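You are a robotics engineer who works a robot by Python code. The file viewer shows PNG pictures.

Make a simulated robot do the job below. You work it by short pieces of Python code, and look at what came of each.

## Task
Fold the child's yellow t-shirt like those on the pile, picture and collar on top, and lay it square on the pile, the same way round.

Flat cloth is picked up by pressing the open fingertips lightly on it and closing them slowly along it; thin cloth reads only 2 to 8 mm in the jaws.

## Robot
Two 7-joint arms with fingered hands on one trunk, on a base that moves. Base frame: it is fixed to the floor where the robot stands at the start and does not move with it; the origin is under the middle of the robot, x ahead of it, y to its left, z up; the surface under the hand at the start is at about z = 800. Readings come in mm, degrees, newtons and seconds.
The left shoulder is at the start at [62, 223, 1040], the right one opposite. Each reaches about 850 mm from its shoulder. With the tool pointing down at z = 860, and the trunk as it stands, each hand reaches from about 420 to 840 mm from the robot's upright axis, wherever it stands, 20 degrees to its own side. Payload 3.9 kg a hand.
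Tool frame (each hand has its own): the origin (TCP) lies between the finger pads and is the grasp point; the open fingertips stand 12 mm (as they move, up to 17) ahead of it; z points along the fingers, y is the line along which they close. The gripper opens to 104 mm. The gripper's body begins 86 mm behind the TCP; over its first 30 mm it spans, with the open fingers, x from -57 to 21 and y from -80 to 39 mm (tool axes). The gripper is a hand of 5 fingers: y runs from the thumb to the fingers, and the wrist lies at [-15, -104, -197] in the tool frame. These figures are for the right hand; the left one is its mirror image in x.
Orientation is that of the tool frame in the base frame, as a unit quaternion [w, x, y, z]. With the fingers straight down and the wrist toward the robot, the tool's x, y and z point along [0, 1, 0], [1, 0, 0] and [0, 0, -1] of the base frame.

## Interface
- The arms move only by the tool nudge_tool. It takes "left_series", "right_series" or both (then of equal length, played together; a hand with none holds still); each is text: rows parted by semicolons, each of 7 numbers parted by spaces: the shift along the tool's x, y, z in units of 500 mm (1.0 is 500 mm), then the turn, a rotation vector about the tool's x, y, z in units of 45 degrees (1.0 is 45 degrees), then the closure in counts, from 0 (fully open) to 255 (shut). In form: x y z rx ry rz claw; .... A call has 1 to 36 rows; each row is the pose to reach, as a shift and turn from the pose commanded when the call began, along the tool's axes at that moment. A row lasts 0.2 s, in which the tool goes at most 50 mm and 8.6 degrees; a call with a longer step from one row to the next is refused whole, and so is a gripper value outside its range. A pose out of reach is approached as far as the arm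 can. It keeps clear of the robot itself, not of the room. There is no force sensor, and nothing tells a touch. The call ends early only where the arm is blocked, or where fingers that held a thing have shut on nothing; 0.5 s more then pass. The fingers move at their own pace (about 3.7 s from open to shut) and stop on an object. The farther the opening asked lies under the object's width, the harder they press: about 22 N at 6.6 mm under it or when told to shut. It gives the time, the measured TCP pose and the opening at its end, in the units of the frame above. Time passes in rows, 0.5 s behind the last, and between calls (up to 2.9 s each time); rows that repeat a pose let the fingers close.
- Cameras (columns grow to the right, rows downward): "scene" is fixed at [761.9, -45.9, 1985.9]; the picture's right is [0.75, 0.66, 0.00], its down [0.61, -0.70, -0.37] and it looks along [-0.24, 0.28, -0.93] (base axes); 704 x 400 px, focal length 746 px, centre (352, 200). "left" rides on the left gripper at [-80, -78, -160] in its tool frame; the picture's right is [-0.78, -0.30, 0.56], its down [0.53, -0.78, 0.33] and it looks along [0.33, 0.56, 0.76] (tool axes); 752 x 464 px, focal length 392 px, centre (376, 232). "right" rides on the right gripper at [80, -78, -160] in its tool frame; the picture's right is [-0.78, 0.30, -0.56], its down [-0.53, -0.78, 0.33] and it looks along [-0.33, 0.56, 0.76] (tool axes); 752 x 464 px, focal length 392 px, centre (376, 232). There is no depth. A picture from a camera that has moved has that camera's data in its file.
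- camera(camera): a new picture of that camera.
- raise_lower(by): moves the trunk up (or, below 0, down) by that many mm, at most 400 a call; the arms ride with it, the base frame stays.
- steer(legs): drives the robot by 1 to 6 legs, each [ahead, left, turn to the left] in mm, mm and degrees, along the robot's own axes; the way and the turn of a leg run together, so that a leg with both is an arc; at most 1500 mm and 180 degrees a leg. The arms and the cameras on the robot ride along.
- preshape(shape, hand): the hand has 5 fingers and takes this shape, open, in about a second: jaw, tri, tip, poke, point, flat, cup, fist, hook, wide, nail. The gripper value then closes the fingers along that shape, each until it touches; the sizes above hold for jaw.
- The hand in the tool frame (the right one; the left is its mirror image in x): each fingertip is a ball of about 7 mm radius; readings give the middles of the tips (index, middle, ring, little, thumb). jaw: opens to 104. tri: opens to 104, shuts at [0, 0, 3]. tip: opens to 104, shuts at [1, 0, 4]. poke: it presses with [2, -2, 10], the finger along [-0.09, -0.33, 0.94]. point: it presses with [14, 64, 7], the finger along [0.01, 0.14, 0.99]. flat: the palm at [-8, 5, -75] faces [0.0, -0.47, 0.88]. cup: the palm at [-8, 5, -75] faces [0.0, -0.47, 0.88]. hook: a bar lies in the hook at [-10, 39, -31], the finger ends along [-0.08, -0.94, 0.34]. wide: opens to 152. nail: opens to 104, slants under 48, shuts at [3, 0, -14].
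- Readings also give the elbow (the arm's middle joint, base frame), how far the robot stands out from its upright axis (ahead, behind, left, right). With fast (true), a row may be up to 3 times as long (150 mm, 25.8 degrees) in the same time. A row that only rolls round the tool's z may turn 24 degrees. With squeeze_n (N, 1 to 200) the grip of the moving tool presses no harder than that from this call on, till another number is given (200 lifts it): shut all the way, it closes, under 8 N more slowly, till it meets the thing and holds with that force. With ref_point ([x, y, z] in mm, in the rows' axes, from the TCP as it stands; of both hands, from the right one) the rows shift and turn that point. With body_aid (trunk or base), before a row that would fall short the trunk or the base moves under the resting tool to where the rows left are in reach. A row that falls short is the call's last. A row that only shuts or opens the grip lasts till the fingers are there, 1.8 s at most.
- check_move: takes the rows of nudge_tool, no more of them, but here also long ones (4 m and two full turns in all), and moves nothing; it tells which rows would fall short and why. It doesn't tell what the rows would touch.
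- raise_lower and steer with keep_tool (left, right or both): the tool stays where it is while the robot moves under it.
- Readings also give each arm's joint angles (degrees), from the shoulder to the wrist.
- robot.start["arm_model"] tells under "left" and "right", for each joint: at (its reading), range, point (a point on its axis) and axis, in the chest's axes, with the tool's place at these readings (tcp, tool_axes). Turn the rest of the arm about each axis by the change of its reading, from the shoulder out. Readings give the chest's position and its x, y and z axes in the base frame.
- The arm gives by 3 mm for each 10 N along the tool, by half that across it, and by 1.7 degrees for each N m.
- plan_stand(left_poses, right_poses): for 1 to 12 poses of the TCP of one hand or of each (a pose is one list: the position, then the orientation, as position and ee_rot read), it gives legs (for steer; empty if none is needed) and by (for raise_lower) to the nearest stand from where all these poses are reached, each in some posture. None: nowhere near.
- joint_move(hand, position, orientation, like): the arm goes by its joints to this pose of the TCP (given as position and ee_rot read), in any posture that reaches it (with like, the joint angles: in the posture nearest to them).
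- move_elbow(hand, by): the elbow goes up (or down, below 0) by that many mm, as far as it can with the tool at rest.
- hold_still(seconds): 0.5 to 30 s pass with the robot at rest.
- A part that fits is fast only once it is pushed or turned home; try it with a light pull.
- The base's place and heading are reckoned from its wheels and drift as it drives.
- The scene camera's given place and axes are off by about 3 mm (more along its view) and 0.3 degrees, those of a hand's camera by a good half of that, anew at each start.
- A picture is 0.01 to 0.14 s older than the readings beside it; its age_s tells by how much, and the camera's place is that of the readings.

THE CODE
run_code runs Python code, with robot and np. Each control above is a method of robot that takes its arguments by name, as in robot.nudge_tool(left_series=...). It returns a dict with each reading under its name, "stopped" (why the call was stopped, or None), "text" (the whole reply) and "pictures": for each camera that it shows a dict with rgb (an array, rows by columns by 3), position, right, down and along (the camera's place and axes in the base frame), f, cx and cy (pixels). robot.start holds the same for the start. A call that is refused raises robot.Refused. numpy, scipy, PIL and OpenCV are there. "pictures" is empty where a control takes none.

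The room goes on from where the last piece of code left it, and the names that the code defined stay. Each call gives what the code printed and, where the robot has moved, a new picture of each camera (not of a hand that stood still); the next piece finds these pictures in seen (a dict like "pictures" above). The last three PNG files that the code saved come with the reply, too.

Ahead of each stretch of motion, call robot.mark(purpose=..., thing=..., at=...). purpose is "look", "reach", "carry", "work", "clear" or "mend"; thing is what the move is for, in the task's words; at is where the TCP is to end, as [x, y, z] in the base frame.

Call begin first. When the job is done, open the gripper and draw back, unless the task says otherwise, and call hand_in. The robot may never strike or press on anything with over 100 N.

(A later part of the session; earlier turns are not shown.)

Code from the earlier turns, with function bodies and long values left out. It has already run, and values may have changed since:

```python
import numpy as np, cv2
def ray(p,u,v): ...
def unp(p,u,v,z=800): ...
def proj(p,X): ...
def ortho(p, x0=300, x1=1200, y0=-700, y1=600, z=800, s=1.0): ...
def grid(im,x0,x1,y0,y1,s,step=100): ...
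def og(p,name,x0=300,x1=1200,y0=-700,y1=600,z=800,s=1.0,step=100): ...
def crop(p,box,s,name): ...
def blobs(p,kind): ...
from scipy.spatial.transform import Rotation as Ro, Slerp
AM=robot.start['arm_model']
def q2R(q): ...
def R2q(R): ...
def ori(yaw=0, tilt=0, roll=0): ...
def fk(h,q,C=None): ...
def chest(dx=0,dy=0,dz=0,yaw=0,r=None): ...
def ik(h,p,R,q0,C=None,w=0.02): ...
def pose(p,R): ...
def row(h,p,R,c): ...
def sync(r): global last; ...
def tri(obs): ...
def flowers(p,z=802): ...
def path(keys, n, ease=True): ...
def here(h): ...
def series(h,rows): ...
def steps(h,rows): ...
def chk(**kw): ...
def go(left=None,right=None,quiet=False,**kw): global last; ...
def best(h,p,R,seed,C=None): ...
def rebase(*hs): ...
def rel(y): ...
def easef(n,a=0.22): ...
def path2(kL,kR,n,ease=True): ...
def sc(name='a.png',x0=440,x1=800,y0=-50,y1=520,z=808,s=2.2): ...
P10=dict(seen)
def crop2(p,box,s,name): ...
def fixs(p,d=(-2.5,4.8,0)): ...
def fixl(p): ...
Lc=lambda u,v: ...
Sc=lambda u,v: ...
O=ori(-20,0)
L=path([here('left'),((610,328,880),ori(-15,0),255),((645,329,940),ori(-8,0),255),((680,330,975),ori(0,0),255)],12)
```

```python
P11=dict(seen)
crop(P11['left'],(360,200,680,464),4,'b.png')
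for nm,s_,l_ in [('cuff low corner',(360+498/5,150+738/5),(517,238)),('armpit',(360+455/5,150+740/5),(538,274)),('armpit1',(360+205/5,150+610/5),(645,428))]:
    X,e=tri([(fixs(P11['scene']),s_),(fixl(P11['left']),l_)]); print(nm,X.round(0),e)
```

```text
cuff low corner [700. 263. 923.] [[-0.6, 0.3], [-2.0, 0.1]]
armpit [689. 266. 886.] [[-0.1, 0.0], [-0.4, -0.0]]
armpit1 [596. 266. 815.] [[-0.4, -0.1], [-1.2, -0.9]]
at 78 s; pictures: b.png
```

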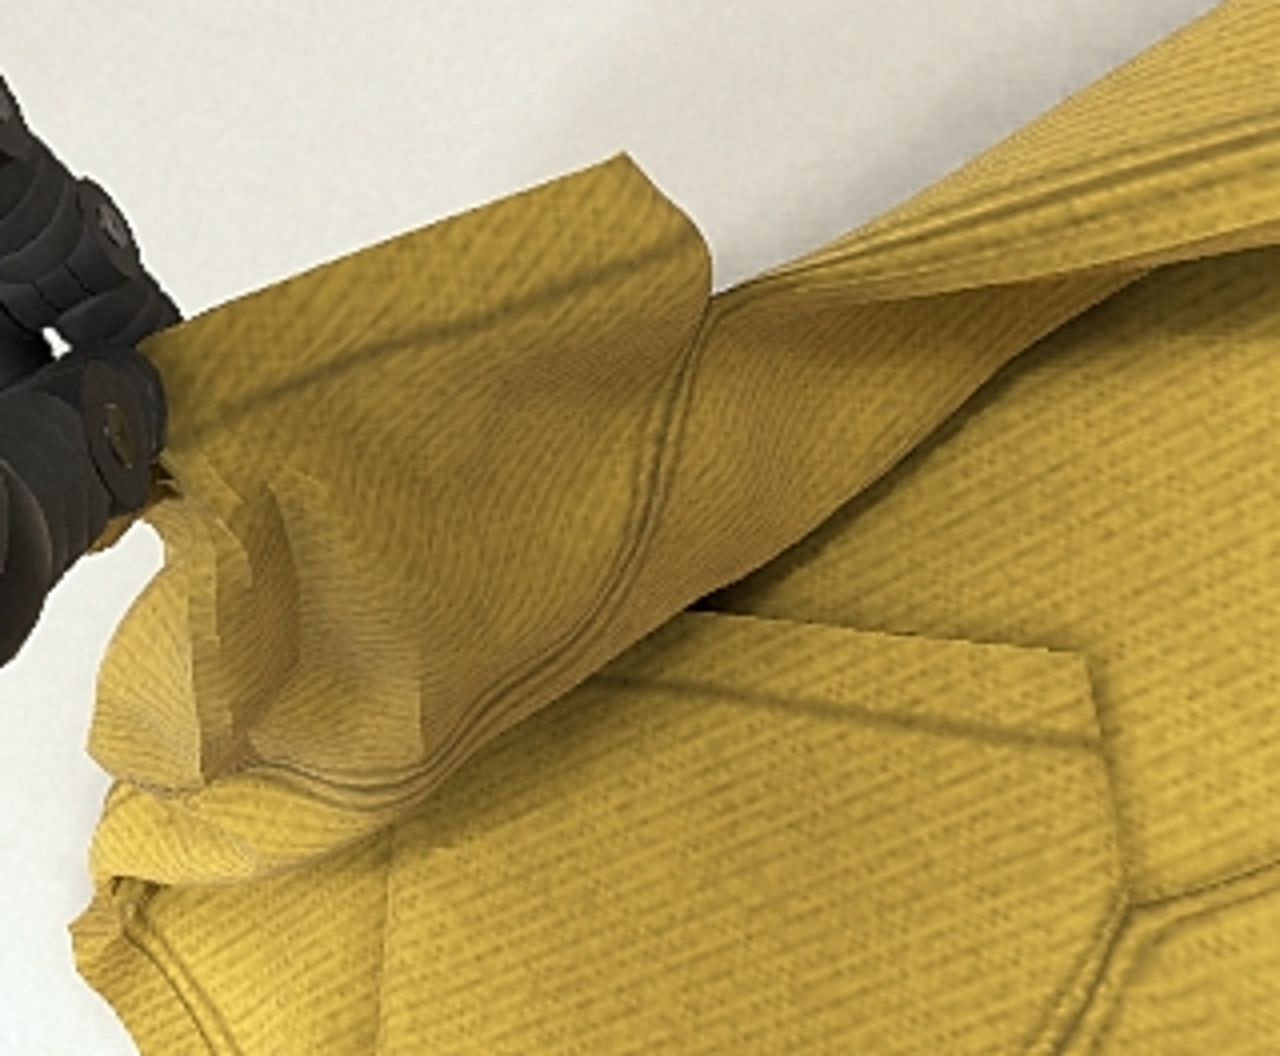

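```python
robot.mark(purpose='mend',thing="lay the stretched sleeve of the yellow t-shirt flat",at=[548,332,828])
L=path([here('left'),((654,331,945),ori(0,6),255),((614,332,908),ori(0,14),255),((578,332,867),ori(0,21),255),((557,332,839),ori(0,26),255),((548,332,828),ori(0,28),255)],15)
print(steps('left',L)); chk(left=L)
r=go(L)
p=sc(y0=50,s=2.4)
```

```text
(np.float64(17.0), np.float64(2.5))
['every row is in reach']
left cmd [548. 332. 828.] meas [548.3, 332.5, 827.5] rot err 0.3 w 0.9 elbow [353.0, 646.0, 1013.0] q [95.6, 43.6, -104.4, 133.6, 9.9, -87.2, 100.3] 
   tips [[-5.1, 10.2, 4.1], [11.0, 5.9, 3.2], [27.7, 2.4, 0.5], [43.0, 3.7, -11.7], [0.4, 1.7, -1.4]]
at 81 s; pictures: scene, left, a.png
```

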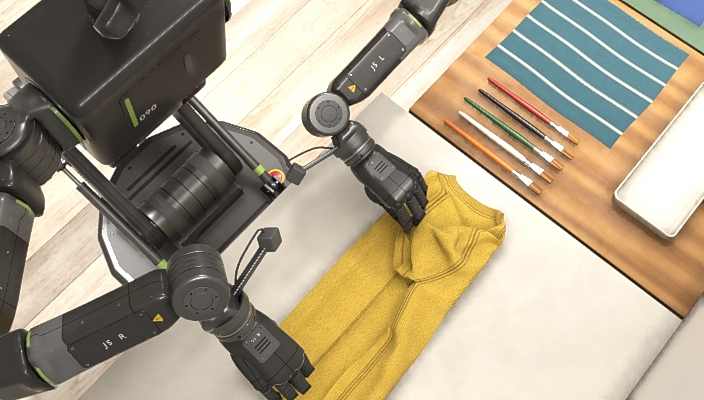

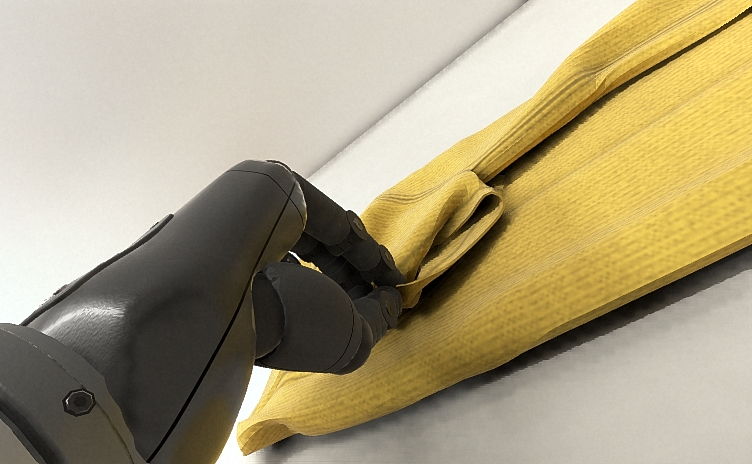

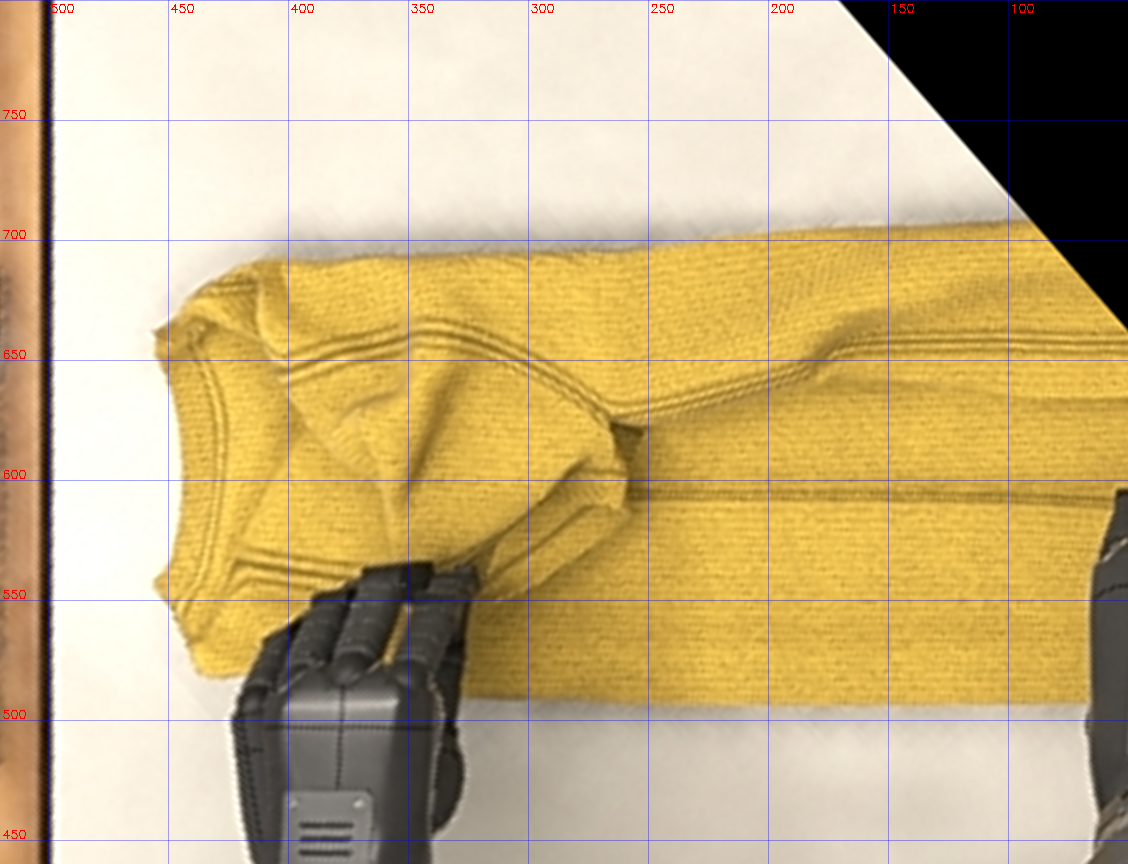

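```python
robot.mark(purpose='clear',thing="let go of the sleeve of the yellow t-shirt",at=[520,300,900])
L=[((547-1.5*i,332,828),ori(0,28-2*i),255-15*i) for i in range(1,5)]
L+=path([L[-1],((528,332,833),ori(0,14),190),((512,330,855),ori(0,8),185),((512,290,905),ori(-15,3),180),((520,200,925),ori(-40,0),175)],11)
print(steps('left',L)); chk(left=L)
r=go(L)
p=sc()
```

```text
(np.float64(26.4), np.float64(6.4))
['every row is in reach']
left cmd [520. 200. 925.] meas [520.4, 200.3, 925.0] rot err 0.4 w 32.5 elbow [392.0, 578.0, 1096.0] q [111.1, 29.5, -86.8, 111.8, 75.4, -67.4, 47.5] 
   tips [[-6.1, 23.2, 3.5], [11.4, 23.0, 4.3], [27.4, 23.6, 0.4], [43.4, 26.3, -12.2], [-0.7, -23.8, 2.6]]
at 85 s; pictures: scene, left, a.png
```

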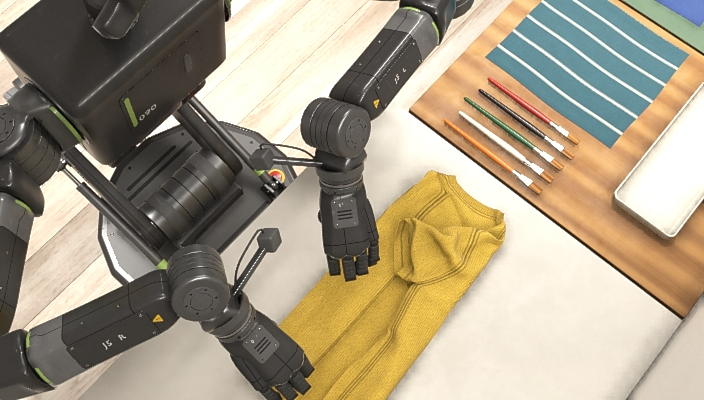

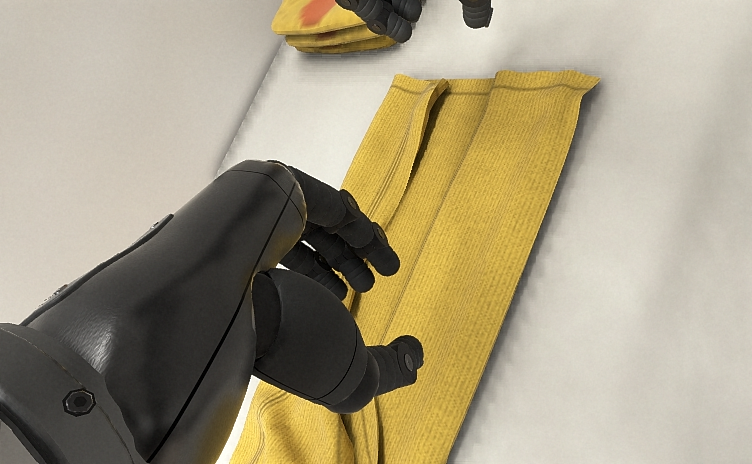

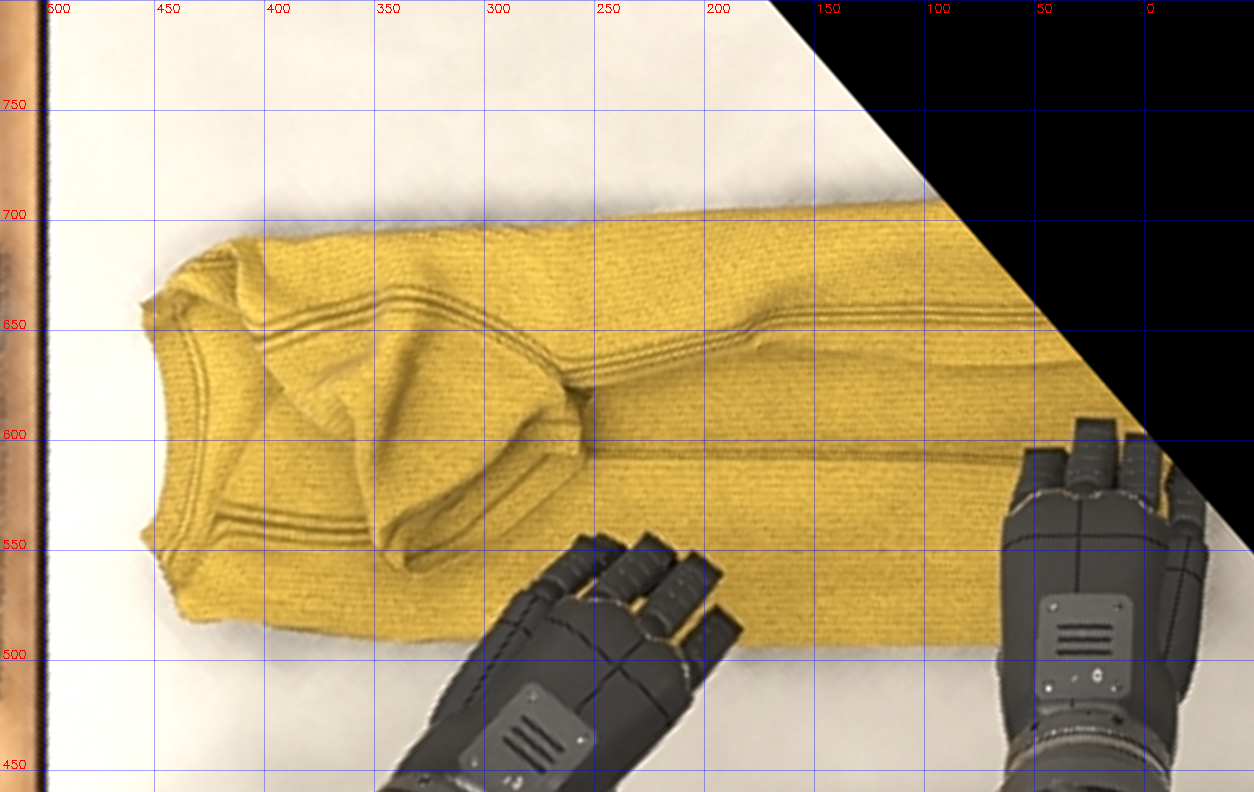

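```python
P12=dict(seen)
og(fixl(P12['left']),'a.png',460,960,-150,260,805,2.2,50)
crop(P12['left'],(260,0,620,200),3.5,'b.png')
for (yl,yr,rl) in [(-85,85,0),(-75,75,0)]:
    kL=[((530,0,870),ori(yl,0),170),((530,-5,812),ori(yl,0),170),((530,100,960),ori(yl,5),255),((530,250,990),ori(yl,15),255),((530,413,845),ori(yl,25),255)]
    for yr2,t2,ro in [(75,0,0),(65,10,0),(75,10,15),(75,10,-15),(55,10,0)]:
        kR=[((688,0,870),ori(yr,5),170),((688,-5,812),ori(yr,5),170),((688,100,960),ori(yr,8),255),((685,250,990),ori(yr2,t2+8,ro),255),((682,413,845),ori(yr2,t2,ro),255)]
        print(yl,yr,yr2,t2,ro,end=' '); chk(left=kL,right=kR)
print(ori(90,0,15).apply([-15,-104,-197]))
```

```text
-85 85 75 0 0 ['right hand would fall short: row 5 (row 5: joint 2 at its end (1 is at the shoulder); short by 48.0 mm and 2.0 degrees; the last pose is in reach with the trunk moved by -100.0 mm; with body_aid the robot looks for a place from which the rows are in reach)']
-85 85 65 10 0 ['every row is in reach']
-85 85 75 10 15 ['right hand would fall short: row 5 (row 5: the arm is stretched; short by 120.0 mm and 4.0 degrees; the last pose is in reach with the trunk moved by -100.0 mm; with body_aid the robot looks for a place from which the rows are in reach)']
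-85 85 75 10 -15 ['every row is in reach']
-85 85 55 10 0 ['every row is in reach']
-75 75 75 0 0 ['right hand would fall short: row 5 (row 5: joint 2 at its end (1 is at the shoulder); short by 48.0 mm and 2.0 degrees; the last pose is in reach with the trunk moved by -100.0 mm; with body_aid the robot looks for a place from which the rows are in reach)']
-75 75 65 10 0 ['every row is in reach']
-75 75 75 10 15 ['right hand would fall short: row 5 (row 5: the arm is stretched; short by 120.0 mm and 4.0 degrees; the last pose is in reach with the trunk moved by -100.0 mm; with body_aid the robot looks for a place from which the rows are in reach)']
-75 75 75 10 -15 ['every row is in reach']
-75 75 55 10 0 ['every row is in reach']
[  65.47623928 -104.          186.4051021 ]
at 85 s; pictures: scene, a.png, b.png
```

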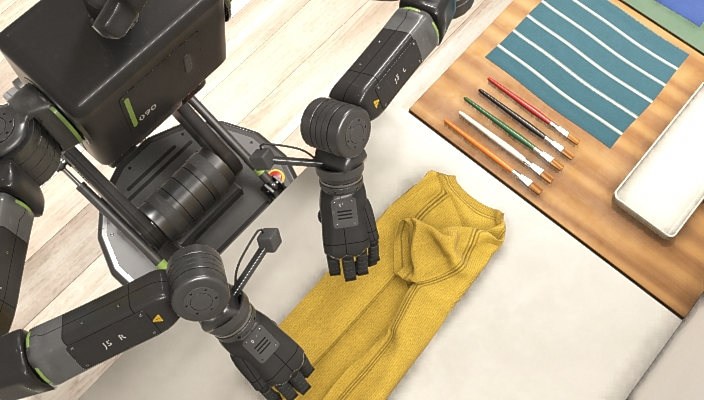

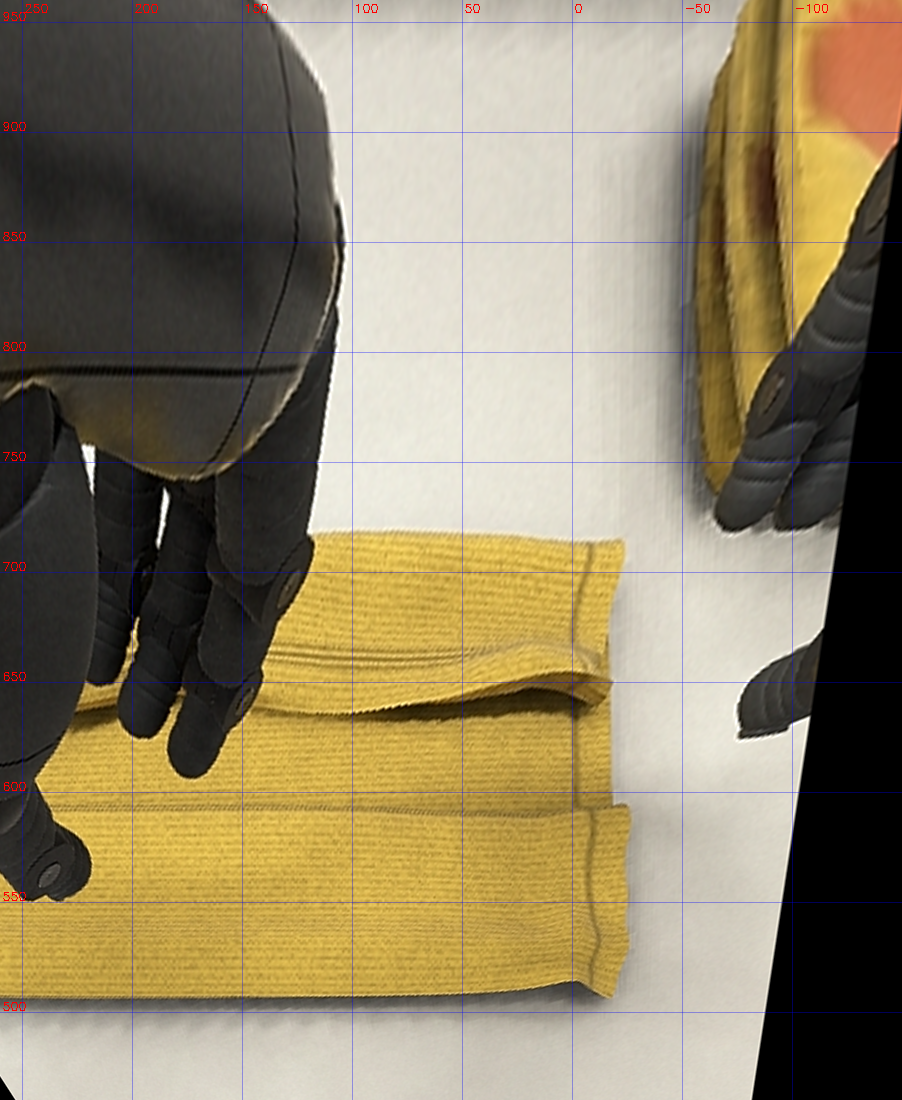

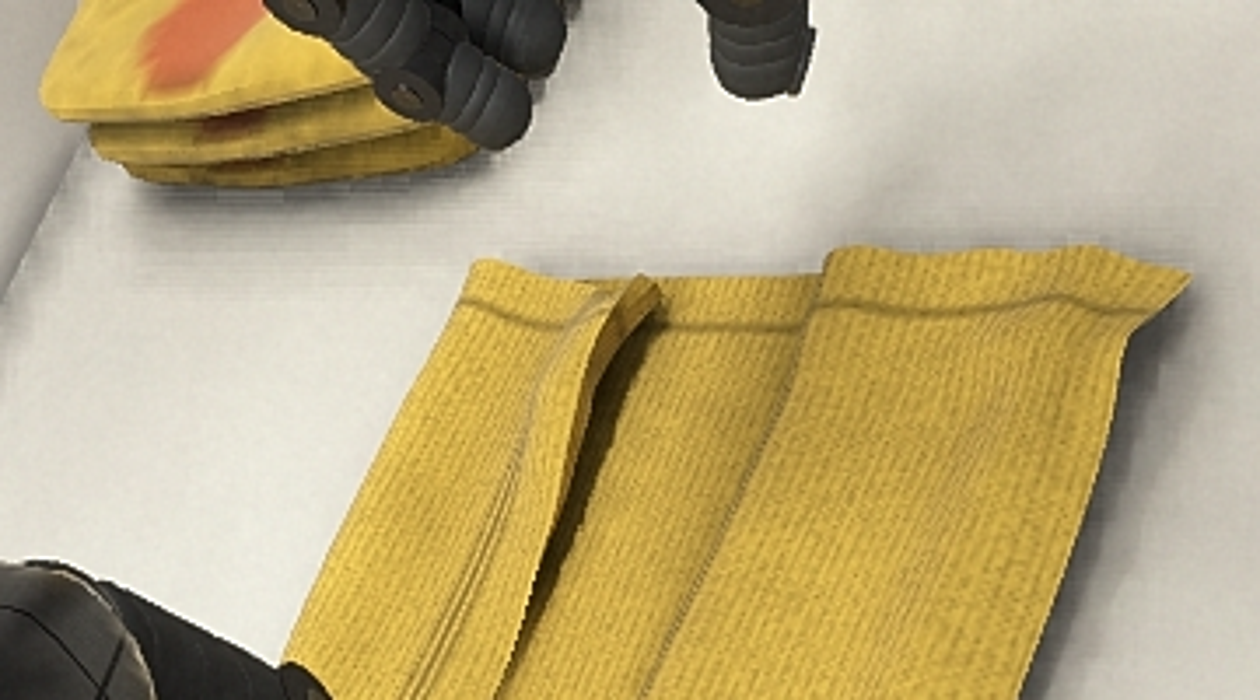

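```python
import itertools,time
def chest_at(bx,by,hd,dz=0):
    Z=Ro.from_euler('z',hd,degrees=True).as_matrix()
    cp=np.array([22.5,0,1046.+dz]); cA=Ro.from_euler('y',10.55,degrees=True).as_matrix()
    return np.array([bx,by,0])+Z@cp, Z@cA
# fast FK
def rod(a,t):
    K=np.array([[0,-a[2],a[1]],[a[2],0,-a[0]],[-a[1],a[0],0]]); return np.eye(3)+np.sin(t)*K+(1-np.cos(t))*K@K
MM={h:(np.array(AM[h]['axis'])/np.linalg.norm(AM[h]['axis'],axis=1)[:,None],np.array(AM[h]['point']),np.array(AM[h]['at']),np.array(AM[h]['tcp']),np.array(AM[h]['tool_axes']).T,np.array(AM[h]['range'])) for h in AM}
def fkj(h,q,C):
    ax,pt,at,tcp,TA,_=MM[h]; R=C[1].copy(); t=C[0].copy(); P=[];A=[]
    for i in range(7):
        P.append(R@pt[i]+t); A.append(R@ax[i]); Ri=rod(ax[i],np.radians(q[i]-at[i])); t=t+R@(pt[i]-Ri@pt[i]); R=R@Ri
    return R@tcp+t,R@TA,np.array(P),np.array(A)
def ik2(h,p,R,q0,C,mg=3,it=60):
    rg=MM[h][5]; q=np.array(q0,float); Rm=R.as_matrix(); p=np.array(p,float); lo=rg[:,0]+mg; hi=rg[:,1]-mg; lo[3]=15
    for k in range(it):
        a,Am,P,A=fkj(h,q,C); E=Rm@Am.T
        w=Ro.from_matrix(E).as_rotvec(); e=np.r_[p-a,200*w]
        if np.linalg.norm(e)<0.5: break
        J=np.vstack([np.cross(A,a-P).T,200*A.T]); act=np.ones(7)
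        for _ in range(2):
            Jm=J*act; dq=Jm.T@np.linalg.solve(Jm@Jm.T+400*np.eye(6),e)
            act=act*~(((q<=lo+1e-6)&(dq<0))|((q>=hi-1e-6)&(dq>0)))
        dq=np.degrees(dq); m=np.abs(dq).max(); 
        q=np.clip(q+dq*min(1,15/max(m,1e-9)),lo,hi)
    return q,np.linalg.norm(e),P
SD=[105,20,-92,70,65,-60,45]
def show(h,p,R,C,tag=''):
    q,e,P=ik2(h,p,R,SD,C); 
    return e,q,P
t0=time.time()
for bx,by,hd in [(85,0,0),(85,-60,0),(85,0,-15),(85,-60,-15),(85,60,-25),(85,0,-25),(85,-60,-25),(85,0,-35)]:
    C=chest_at(bx,by,hd); res={}
    for nm,h,x,yaws,tilts,rolls in [('L','left',914,[-85,-70,-55],[0,15,30],[0,15,30,45]),('R1','right',770,[-75,-60,-45],[0,15,30],[-15,0,15,30]),('R2','right',770,[90,70],[-25,-10],[-15,-30,-45])]:
        ok=[]
        for yw,t,ro in itertools.product(yaws,tilts,rolls):
            R=ori(yw,t,ro); good=True; ey=1e9
            for pp in [(x,-295,1085),(x,-70,875)]:
                e,q,P=show(h,pp,R,C)
                if e>2: good=False;break
                ey=min(ey,P[3][1],P[5][1])
            if good: ok.append((yw,t,ro,int(ey)))
        res[nm]=ok
    print((bx,by,hd),res)
print(time.time()-t0)
```

```text
(85, 0, 0) {'L': [], 'R1': [(-75, 0, 15, -339), (-75, 0, 30, -393), (-75, 15, 15, -337), (-75, 15, 30, -387), (-75, 30, 15, -333), (-75, 30, 30, -382), (-60, 0, 0, -299), (-60, 0, 15, -371), (-60, 0, 30, -421), (-60, 15, 0, -322), (-60, 15, 15, -380), (-60, 15, 30, -424), (-60, 30, 0, -330), (-60, 30, 15, -383), (-60, 30, 30, -426), (-45, 0, -15, -254), (-45, 0, 0, -337), (-45, 0, 15, -395), (-45, 0, 30, -439), (-45, 15, -15, -308), (-45, 15, 0, -366), (-45, 15, 15, -414), (-45, 15, 30, -453), (-45, 30, -15, -327), (-45, 30, 0, -380), (-45, 30, 15, -425), (-45, 30, 30, -462)], 'R2': [(90, -25, -30, -366), (90, -25,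 -45, -426), (90, -10, -30, -382), (90, -10, -45, -442), (70, -25, -30, -358), (70, -25, -45, -412), (70, -10, -30, -400), (70, -10, -45, -444)]}
(85, -60, 0) {'L': [], 'R1': [(-75, 0, 15, -361), (-75, 0, 30, -417), (-75, 15, 15, -354), (-75, 15, 30, -407), (-75, 30, 30, -398), (-60, 0, 15, -398), (-60, 0, 30, -449), (-60, 15, 15, -401), (-60, 15, 30, -449), (-60, 30, 15, -401), (-60, 30, 30, -447), (-45, 0, 0, -362), (-45, 0, 15, -425), (-45, 0, 30, -473), (-45, 15, 0, -387), (-45, 15, 15, -440), (-45, 15, 30, -483), (-45, 30, 0, -398), (-45, 30, 15, -447), (-45, 30, 30, -489)], 'R2': [(90, -25, -30, -404), (90, -25, -45, -463), (90, -10, -30, -429), (90, -10, -45, -485), (70, -25, -30, -392), (70, -25, -45, -444), (70, -10, -15, -363), (70, -10, -30, -440), (70, -10, -45, -480)]}
(85, 0, -15) {'L': [], 'R1': [(-75, 0, 30, -342), (-60, 0, 15, -293), (-60, 0, 30, -376), (-60, 15, 30, -388), (-60, 30, 30, -394), (-45, 0, 15, -329), (-45, 0, 30, -396), (-45, 15, 15, -371), (-45, 15, 30, -420), (-45, 30, 15, -390), (-45, 30, 30, -433)], 'R2': [(90, -25, -45, -367), (90, -10, -45, -381), (70, -25, -45, -357), (70, -10, -45, -397)]}
(85, -60, -15) {'L': [], 'R1': [(-60, 0, 30, -404), (-45, 0, 30, -430), (-45, 15, 30, -449), (-45, 30, 30, -460)], 'R2': [(90, -25, -45, -406), (90, -10, -45, -430), (70, -25, -45, -388), (70, -10, -30, -346), (70, -10, -45, -435)]}
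(85, 60, -25) {'L': [], 'R1': [(-60, 0, 30, -277), (-60, 15, 30, -314), (-60, 30, 30, -331), (-45, 0, 30, -299), (-45, 15, 15, -284), (-45, 15, 30, -343), (-45, 30, 15, -324), (-45, 30, 30, -367)], 'R2': []}
(85, 0, -25) {'L': [(-70, 30, 45, -183)], 'R1': [(-45, 0, 30, -341), (-45, 15, 30, -382), (-45, 30, 30, -402)], 'R2': [(70, -10, -45, -331)]}
(85, -60, -25) {'L': [(-85, 15, 45, -166), (-85, 30, 45, -141), (-70, 15, 45, -207), (-70, 30, 30, -155), (-70, 30, 45, -183), (-55, 30, 15, -161), (-55, 30, 30, -196), (-55, 30, 45, -233)], 'R1': [], 'R2': []}
(85, 0, -35) {'L': [(-85, 15, 45, -166), (-85, 30, 30, -123), (-85, 30, 45, -141), (-70, 15, 45, -207), (-70, 30, 30, -155), (-70, 30, 45, -183), (-55, 30, 15, -162), (-55, 30, 30, -196), (-55, 30, 45, -233)], 'R1': [], 'R2': []}
9.957508325576782
at 85 s; pictures: none, as the robot has not moved
```

```python
for bx,by,hd in [(130,0,-10),(130,0,-20),(160,0,0),(160,0,-10),(160,40,-20),(200,0,0),(200,40,-10),(200,80,-20)]:
    C=chest_at(bx,by,hd); res={}
    for nm,h,x,yaws,tilts,rolls in [('L','left',912,[-85,-70,-55],[0,15,30],[0,15,30]),('R1','right',772,[-75,-60],[0,15,30],[-15,0,15]),('R2','right',772,[90,70],[-25,-10],[0,-15,-30])]:
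        ok=[]
        for yw,t,ro in itertools.product(yaws,tilts,rolls):
            R=ori(yw,t,ro); good=True; ey=1e9
            for pp in [(x,-290,1075),(x,-70,875)]:
                e,q,P=show(h,pp,R,C)
                if e>2: good=False;break
                ey=min(ey,P[3][1],P[5][1])
            if good and ey>-345: ok.append((yw,t,ro,int(ey)))
        res[nm]=ok
    print((bx,by,hd),res)
L=[pose((912,-290,1075),ori(-70,30,25)),pose((912,-70,875),ori(-70,25,25))]; Rr=[pose((772,-290,1075),ori(-60,20,10)),pose((772,-70,875),ori(-60,20,10))]
print(robot.plan_stand(left_poses=L,right_poses=Rr)['text'])
print(robot.plan_stand(left_poses=[pose((930,0,830),ori(0,0))])['text'])
print(robot.plan_stand(left_poses=[pose((880,-340,830),ori(0,0))])['text'])
print(robot.plan_stand(left_poses=[pose((500,-340,830),ori(0,0))])['text'])
```

```text
(130, 0, -10) {'L': [], 'R1': [(-75, 15, 15, -342), (-60, 0, 0, -311), (-60, 15, 0, -328)], 'R2': [(70, -10, -15, -342)]}
(130, 0, -20) {'L': [(-70, 30, 30, -150), (-55, 30, 30, -191)], 'R1': [(-60, 0, 15, -336)], 'R2': [(90, -25, -30, -309), (70, -25, -30, -302)]}
(160, 0, 0) {'L': [], 'R1': [(-75, 0, -15, -270), (-75, 15, 0, -331), (-75, 30, 0, -306), (-60, 0, -15, -320), (-60, 15, -15, -321), (-60, 30, -15, -308)], 'R2': [(90, -25, 0, -301), (70, -25, 0, -316)]}
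(160, 0, -10) {'L': [], 'R1': [(-75, 0, 0, -311)], 'R2': [(90, -25, -15, -339), (70, -25, -15, -339)]}
(160, 40, -20) {'L': [(-70, 30, 30, -150), (-55, 30, 30, -191)], 'R1': [(-75, 0, 15, -316), (-75, 15, 15, -317), (-60, 0, 0, -274)], 'R2': [(90, -25, -30, -335), (70, -25, -30, -331)]}
(200, 0, 0) {'L': [], 'R1': [(-75, 0, -15, -307), (-75, 15, -15, -286), (-75, 30, 0, -317), (-60, 15, -15, -340), (-60, 30, -15, -317)], 'R2': []}
(200, 40, -10) {'L': [], 'R1': [(-75, 0, -15, -261), (-75, 0, 0, -334), (-75, 15, 0, -322), (-60, 0, -15, -308), (-60, 15, -15, -313)], 'R2': [(90, -25, 0, -300), (70, -25, 0, -305)]}
(200, 80, -20) {'L': [(-85, 30, 30, -118), (-70, 30, 30, -150), (-55, 30, 15, -156), (-55, 30, 30, -191)], 'R1': [(-75, 0, 0, -271), (-75, 0, 15, -333), (-75, 15, 0, -277), (-75, 15, 15, -331), (-75, 30, 15, -327), (-60, 0, -15, -233), (-60, 0, 0, -305), (-60, 15, 0, -318), (-60, 30, 0, -324)], 'R2': [(90, -25, -15, -302), (70, -25, -15, -289), (70, -10, -15, -342)]}
legs: [[300.0, -225.0, 0.0], [0.0, 0.0, -15.0]]
by: 200.0
legs: [[225.0, -150.0, 0.0], [0.0, 0.0, -15.0]]
by: 0.0
legs: [[150.0, -300.0, 0.0], [0.0, 0.0, -60.0]]
by: 0.0
legs: [[0.0, -300.0, 0.0], [0.0, 0.0, -15.0]]
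by: 0.0
at 85 s; pictures: scene
```

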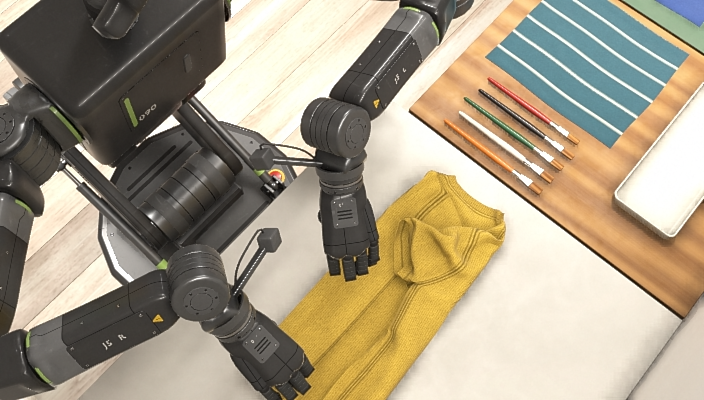

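```python
robot.mark(purpose='reach',thing="hem corners of the yellow t-shirt",at=[535,-9,811])
OL=ori(-85,-4); OR=ori(85,7)
kL=[here('left'),((524,130,920),ori(-58,-1),170),((532,30,885),ori(-80,-3),166),((535,-9,838),OL,166)]
kR=[here('right'),((630,10,920),ori(38,3),165),((676,-4,885),ori(76,6),166),((684,-8,838),OR,166)]
L,Rr=path2(kL,kR,16)
print(steps('left',L),steps('right',Rr)); chk(left=L,right=Rr)
r=go(L,Rr)
```

```text
(np.float64(23.4), np.float64(4.5)) (np.float64(16.3), np.float64(7.7))
['every row is in reach']
left cmd [535.  -9. 838.] meas [535.3, -8.6, 837.8] rot err 0.5 w 36.5 elbow [423.0, 366.0, 1029.0] q [98.1, -8.5, -85.6, 62.8, 94.3, -60.7, -15.9] 
   tips [[-6.0, 24.7, 4.5], [10.2, 25.0, 3.5], [27.7, 24.5, -0.4], [42.8, 27.6, -11.8], [0.0, -25.8, 3.2]]
right cmd [684.  -8. 838.] meas [684.5, -7.6, 838.4] rot err 0.4 w 36.9 elbow [385.0, -173.0, 1007.0] q [92.6, 32.7, -73.1, 45.4, 118.6, -82.0, -75.1] 
   tips [[6.3, 24.3, 4.2], [-11.7, 26.9, 3.9], [-27.2, 25.1, 0.0], [-42.7, 28.2, -11.6], [0.6, -26.8, 3.1]]
at 89 s; pictures: scene, right, left
```

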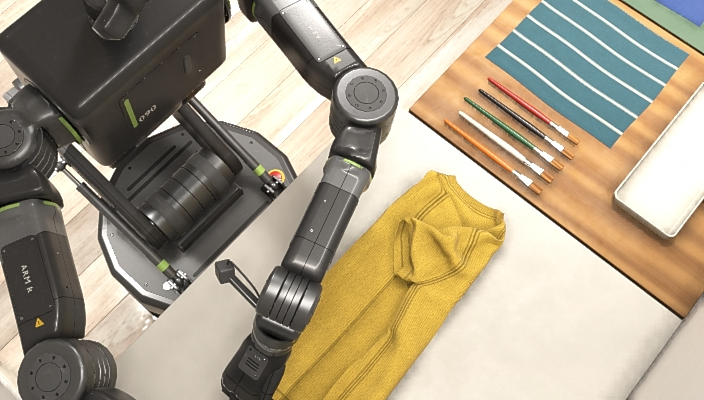

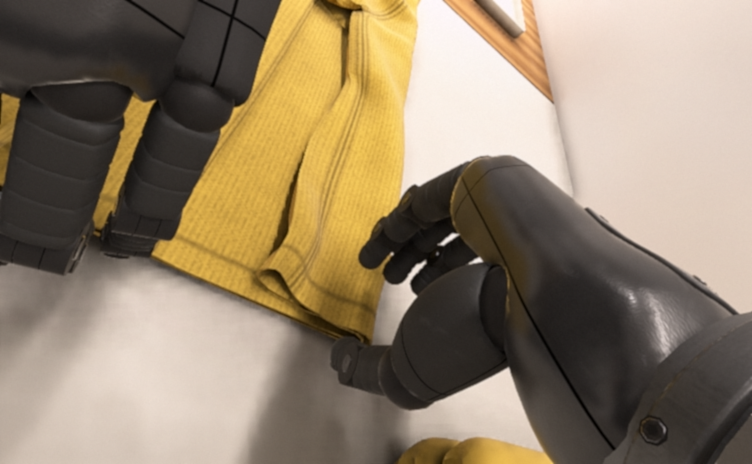

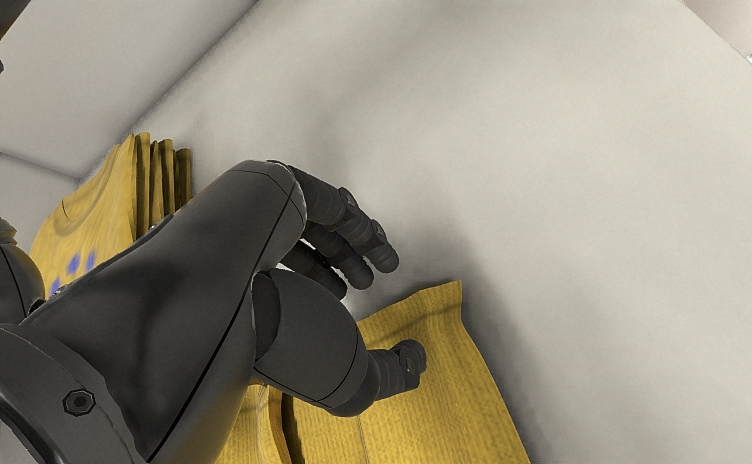

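```python
P13=dict(seen)
og(P13['right'],'a.png',600,780,-100,120,805,4,20)
og(fixl(P13['left']),'b.png',460,640,-80,120,806,4,20)
og(fixl(P13['left']),'c.png',680,1000,-380,-40,848,3,50)
```

```text
at 89 s; pictures: a.png, b.png, c.png
```

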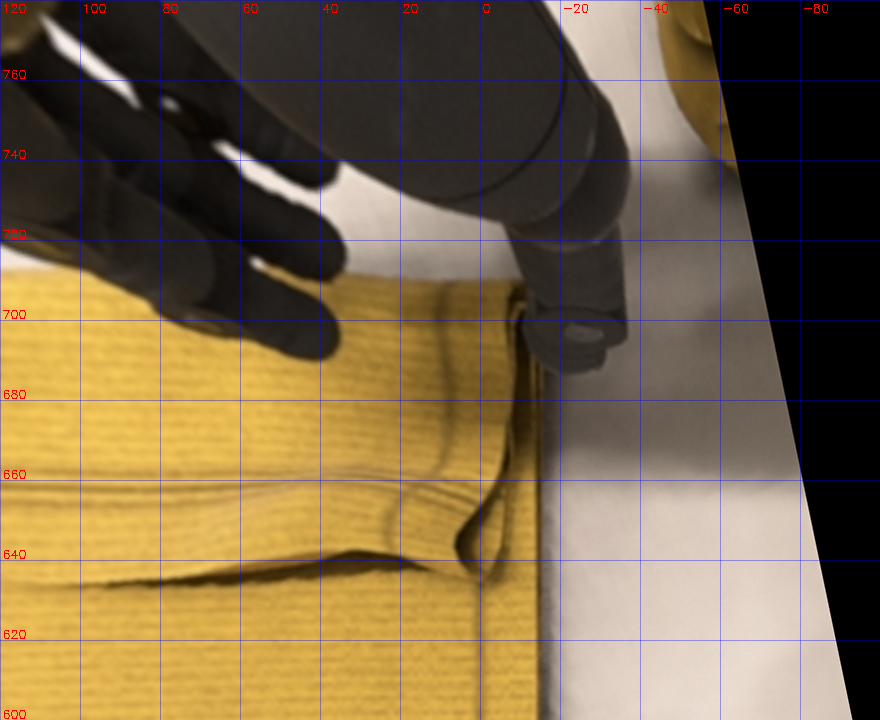

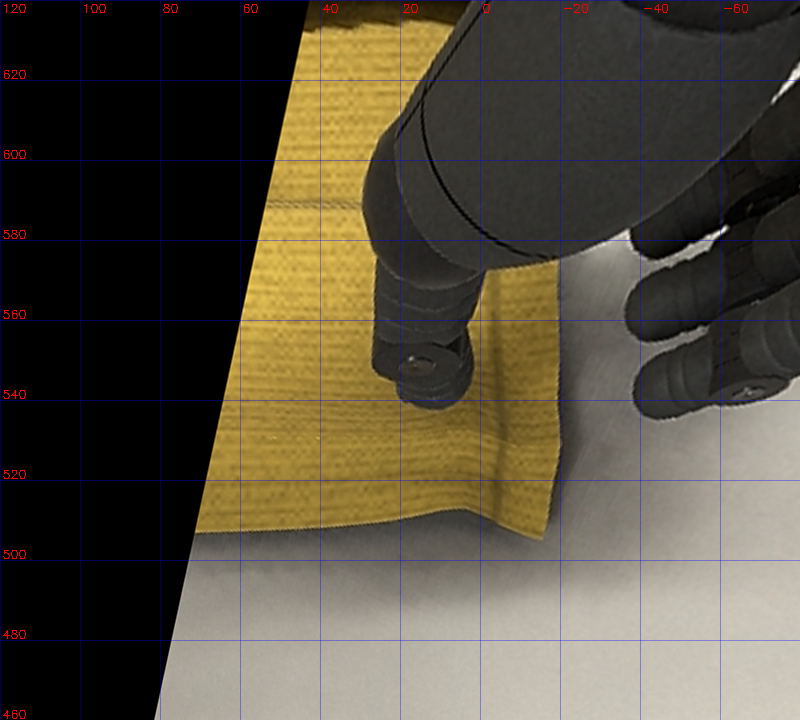

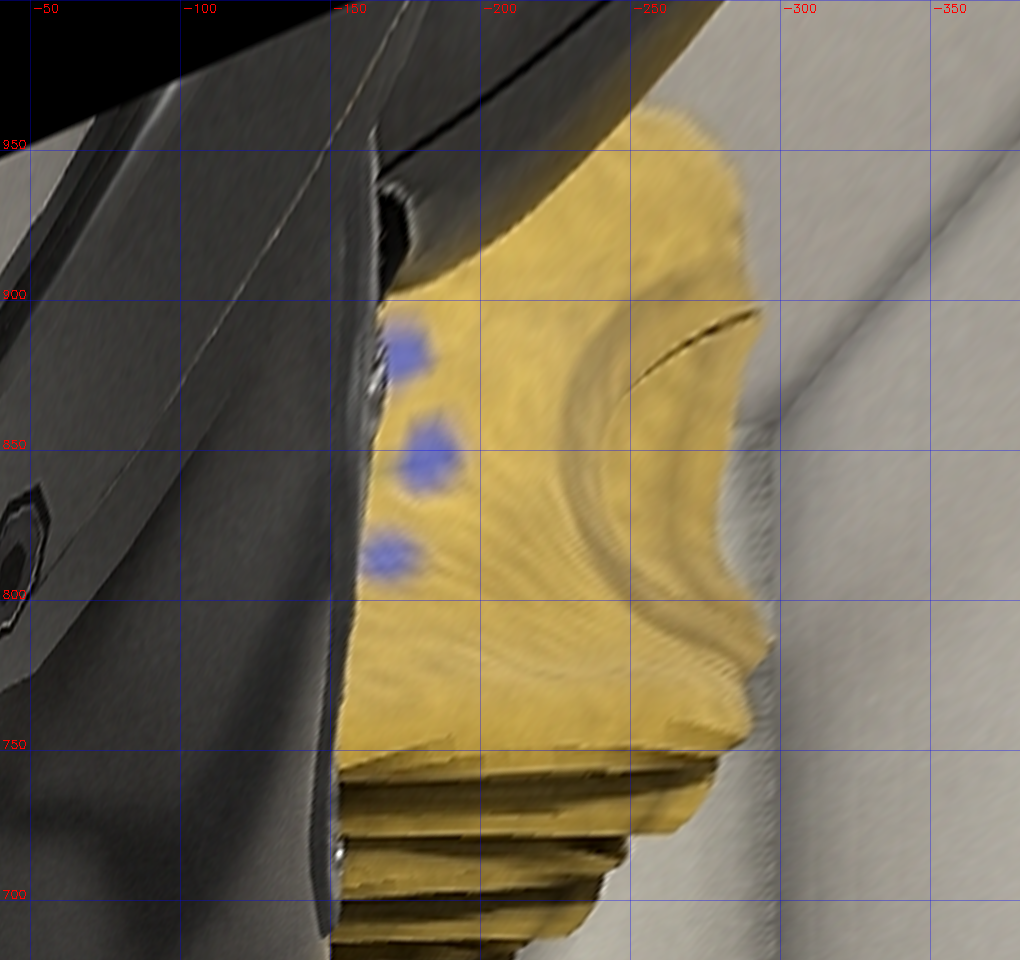

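```python
kL=[here('left'),((535,-6,811),OL,166)]; kR=[here('right'),((683,-2,811),OR,166)]
L,Rr=path2(kL,kR,5)
r=go(L,Rr,quiet=True); print(r['left_position'],r['right_position'])
robot.mark(purpose='work',thing="pinch the hem corners of the yellow t-shirt",at=[533,15,811])
m=11; L=[];Rr=[]
for i in range(m+2):
    f=min(1,(i+1)/m); g=min(1,(i+2)/m); c=166+89*f
    L.append(((535-1.8*g,-6+21*g,811-0.5*f),OL,c)); Rr.append(((683+1.4*g,-2+16*g,811-1*f),OR,c))
r=go(L,Rr)
```

```text
[534.2, -5.9, 813.3] [683.4, -2.2, 815.9]
left cmd [533.2  15.  810.5] meas [533.3, 15.3, 812.5] rot err 0.6 w 6.8 elbow [427.0, 392.0, 1011.0] q [95.1, -3.9, -86.5, 68.3, 91.9, -59.0, -15.2] 
   tips [[-8.1, 11.8, 3.6], [11.5, 8.4, 2.7], [26.6, 4.6, 0.6], [42.6, 7.3, -12.0], [-3.1, 0.8, -0.5]]
right cmd [684.4  14.  810. ] meas [684.5, 13.8, 814.1] rot err 0.3 w 6.2 elbow [388.0, -165.0, 992.0] q [89.7, 31.0, -72.3, 46.2, 117.3, -78.9, -74.8] 
   tips [[7.2, 12.5, 4.2], [-12.0, 9.5, 4.4], [-27.3, 3.7, -0.3], [-43.3, 7.4, -12.1], [3.1, -3.5, 0.3]]
at 95 s; pictures: scene, right, left
```

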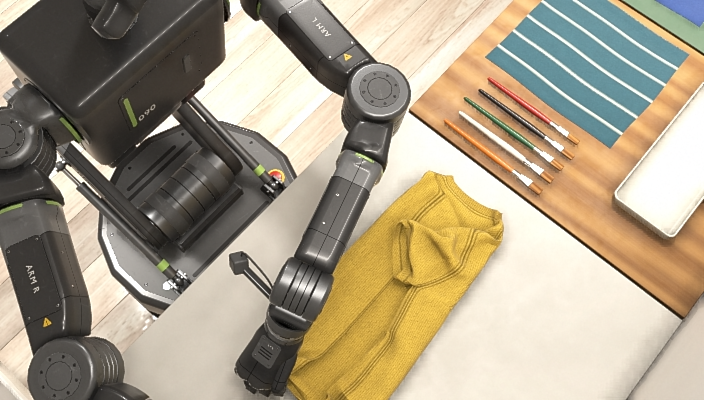

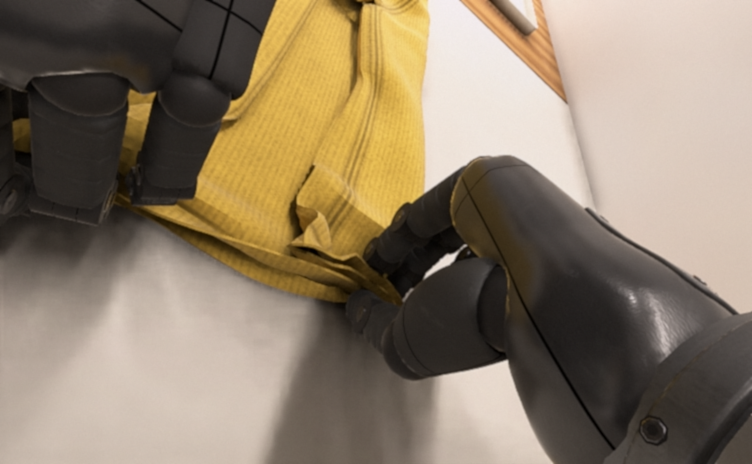

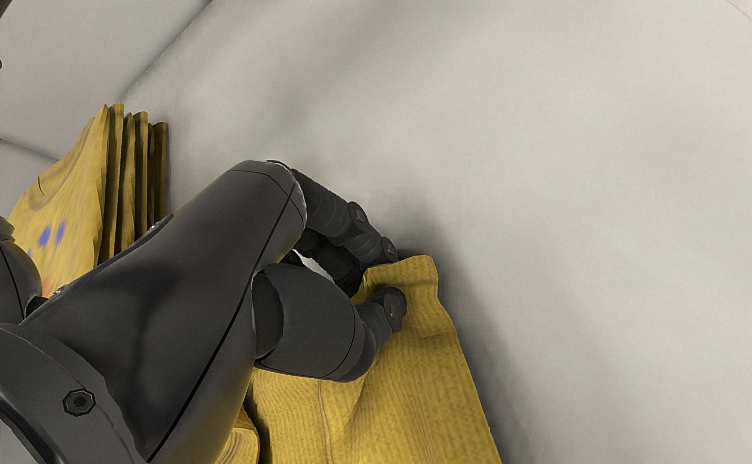

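```python
robot.mark(purpose='work',thing="fold the yellow t-shirt in half, hem to shoulders",at=[529,403,838])
yz=[(24,865),(62,930),(135,978),(215,992),(295,970),(358,918),(392,868),(403,838)]
fs=np.linspace(0,1,9)[1:]
kL=[here('left')]+[((533-4*f,y,z),ori(-85+5*f,-4+26*f),255) for (y,z),f in zip(yz,fs)]
kR=[here('right')]+[((684.4-4*f,y,z+4*f),ori(85-12*f,7+3*f,-15*f),255) for (y,z),f in zip(yz,fs)]
L,Rr=path2(kL,kR,32)
print(steps('left',L),steps('right',Rr)); chk(left=L,right=Rr)
```

```text
(np.float64(23.4), np.float64(1.2)) (np.float64(23.4), np.float64(0.9))
['every row is in reach']
at 95 s; pictures: scene
```

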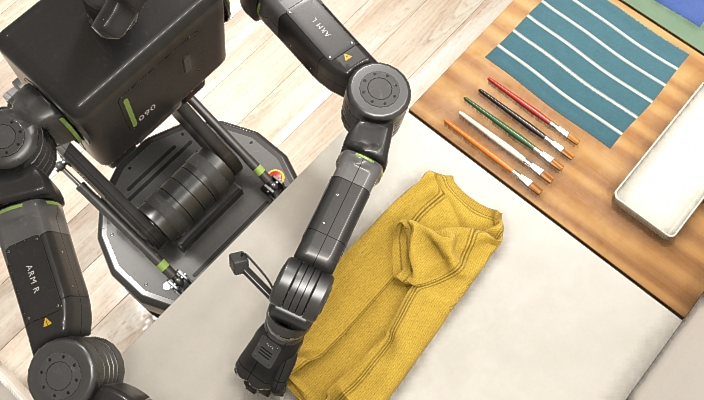

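```python
LL,RR=L,Rr
print(LL[25][0])
r=go(LL[:26],RR[:26])
p=sc(y0=50,s=2.4)
```

```text
[529.74067513 379.57658174 889.9823394 ]
left cmd [529.7 379.6 890. ] meas [530.5, 380.2, 888.8] rot err 0.2 w 5.5 elbow [275.0, 708.0, 986.0] q [79.7, 59.8, -61.4, 102.0, 120.0, -62.2, -47.9] 
   tips [[-6.1, 12.7, 3.6], [11.5, 8.4, 2.7], [27.0, 5.0, 0.2], [42.6, 7.3, -12.0], [-0.6, 1.1, -1.0]]
right cmd [681.1 379.6 893.2] meas [681.3, 379.8, 892.6] rot err 0.2 w 5.6 elbow [428.0, 19.0, 1049.0] q [101.5, -2.0, -85.3, 53.2, 95.0, -46.9, -25.9] 
   tips [[8.6, 11.9, 5.8], [-11.7, 10.8, 3.9], [-27.3, 3.7, -0.3], [-42.6, 6.0, -12.5], [3.1, -3.5, 0.3]]
at 101 s; pictures: scene, right, left, a.png
```

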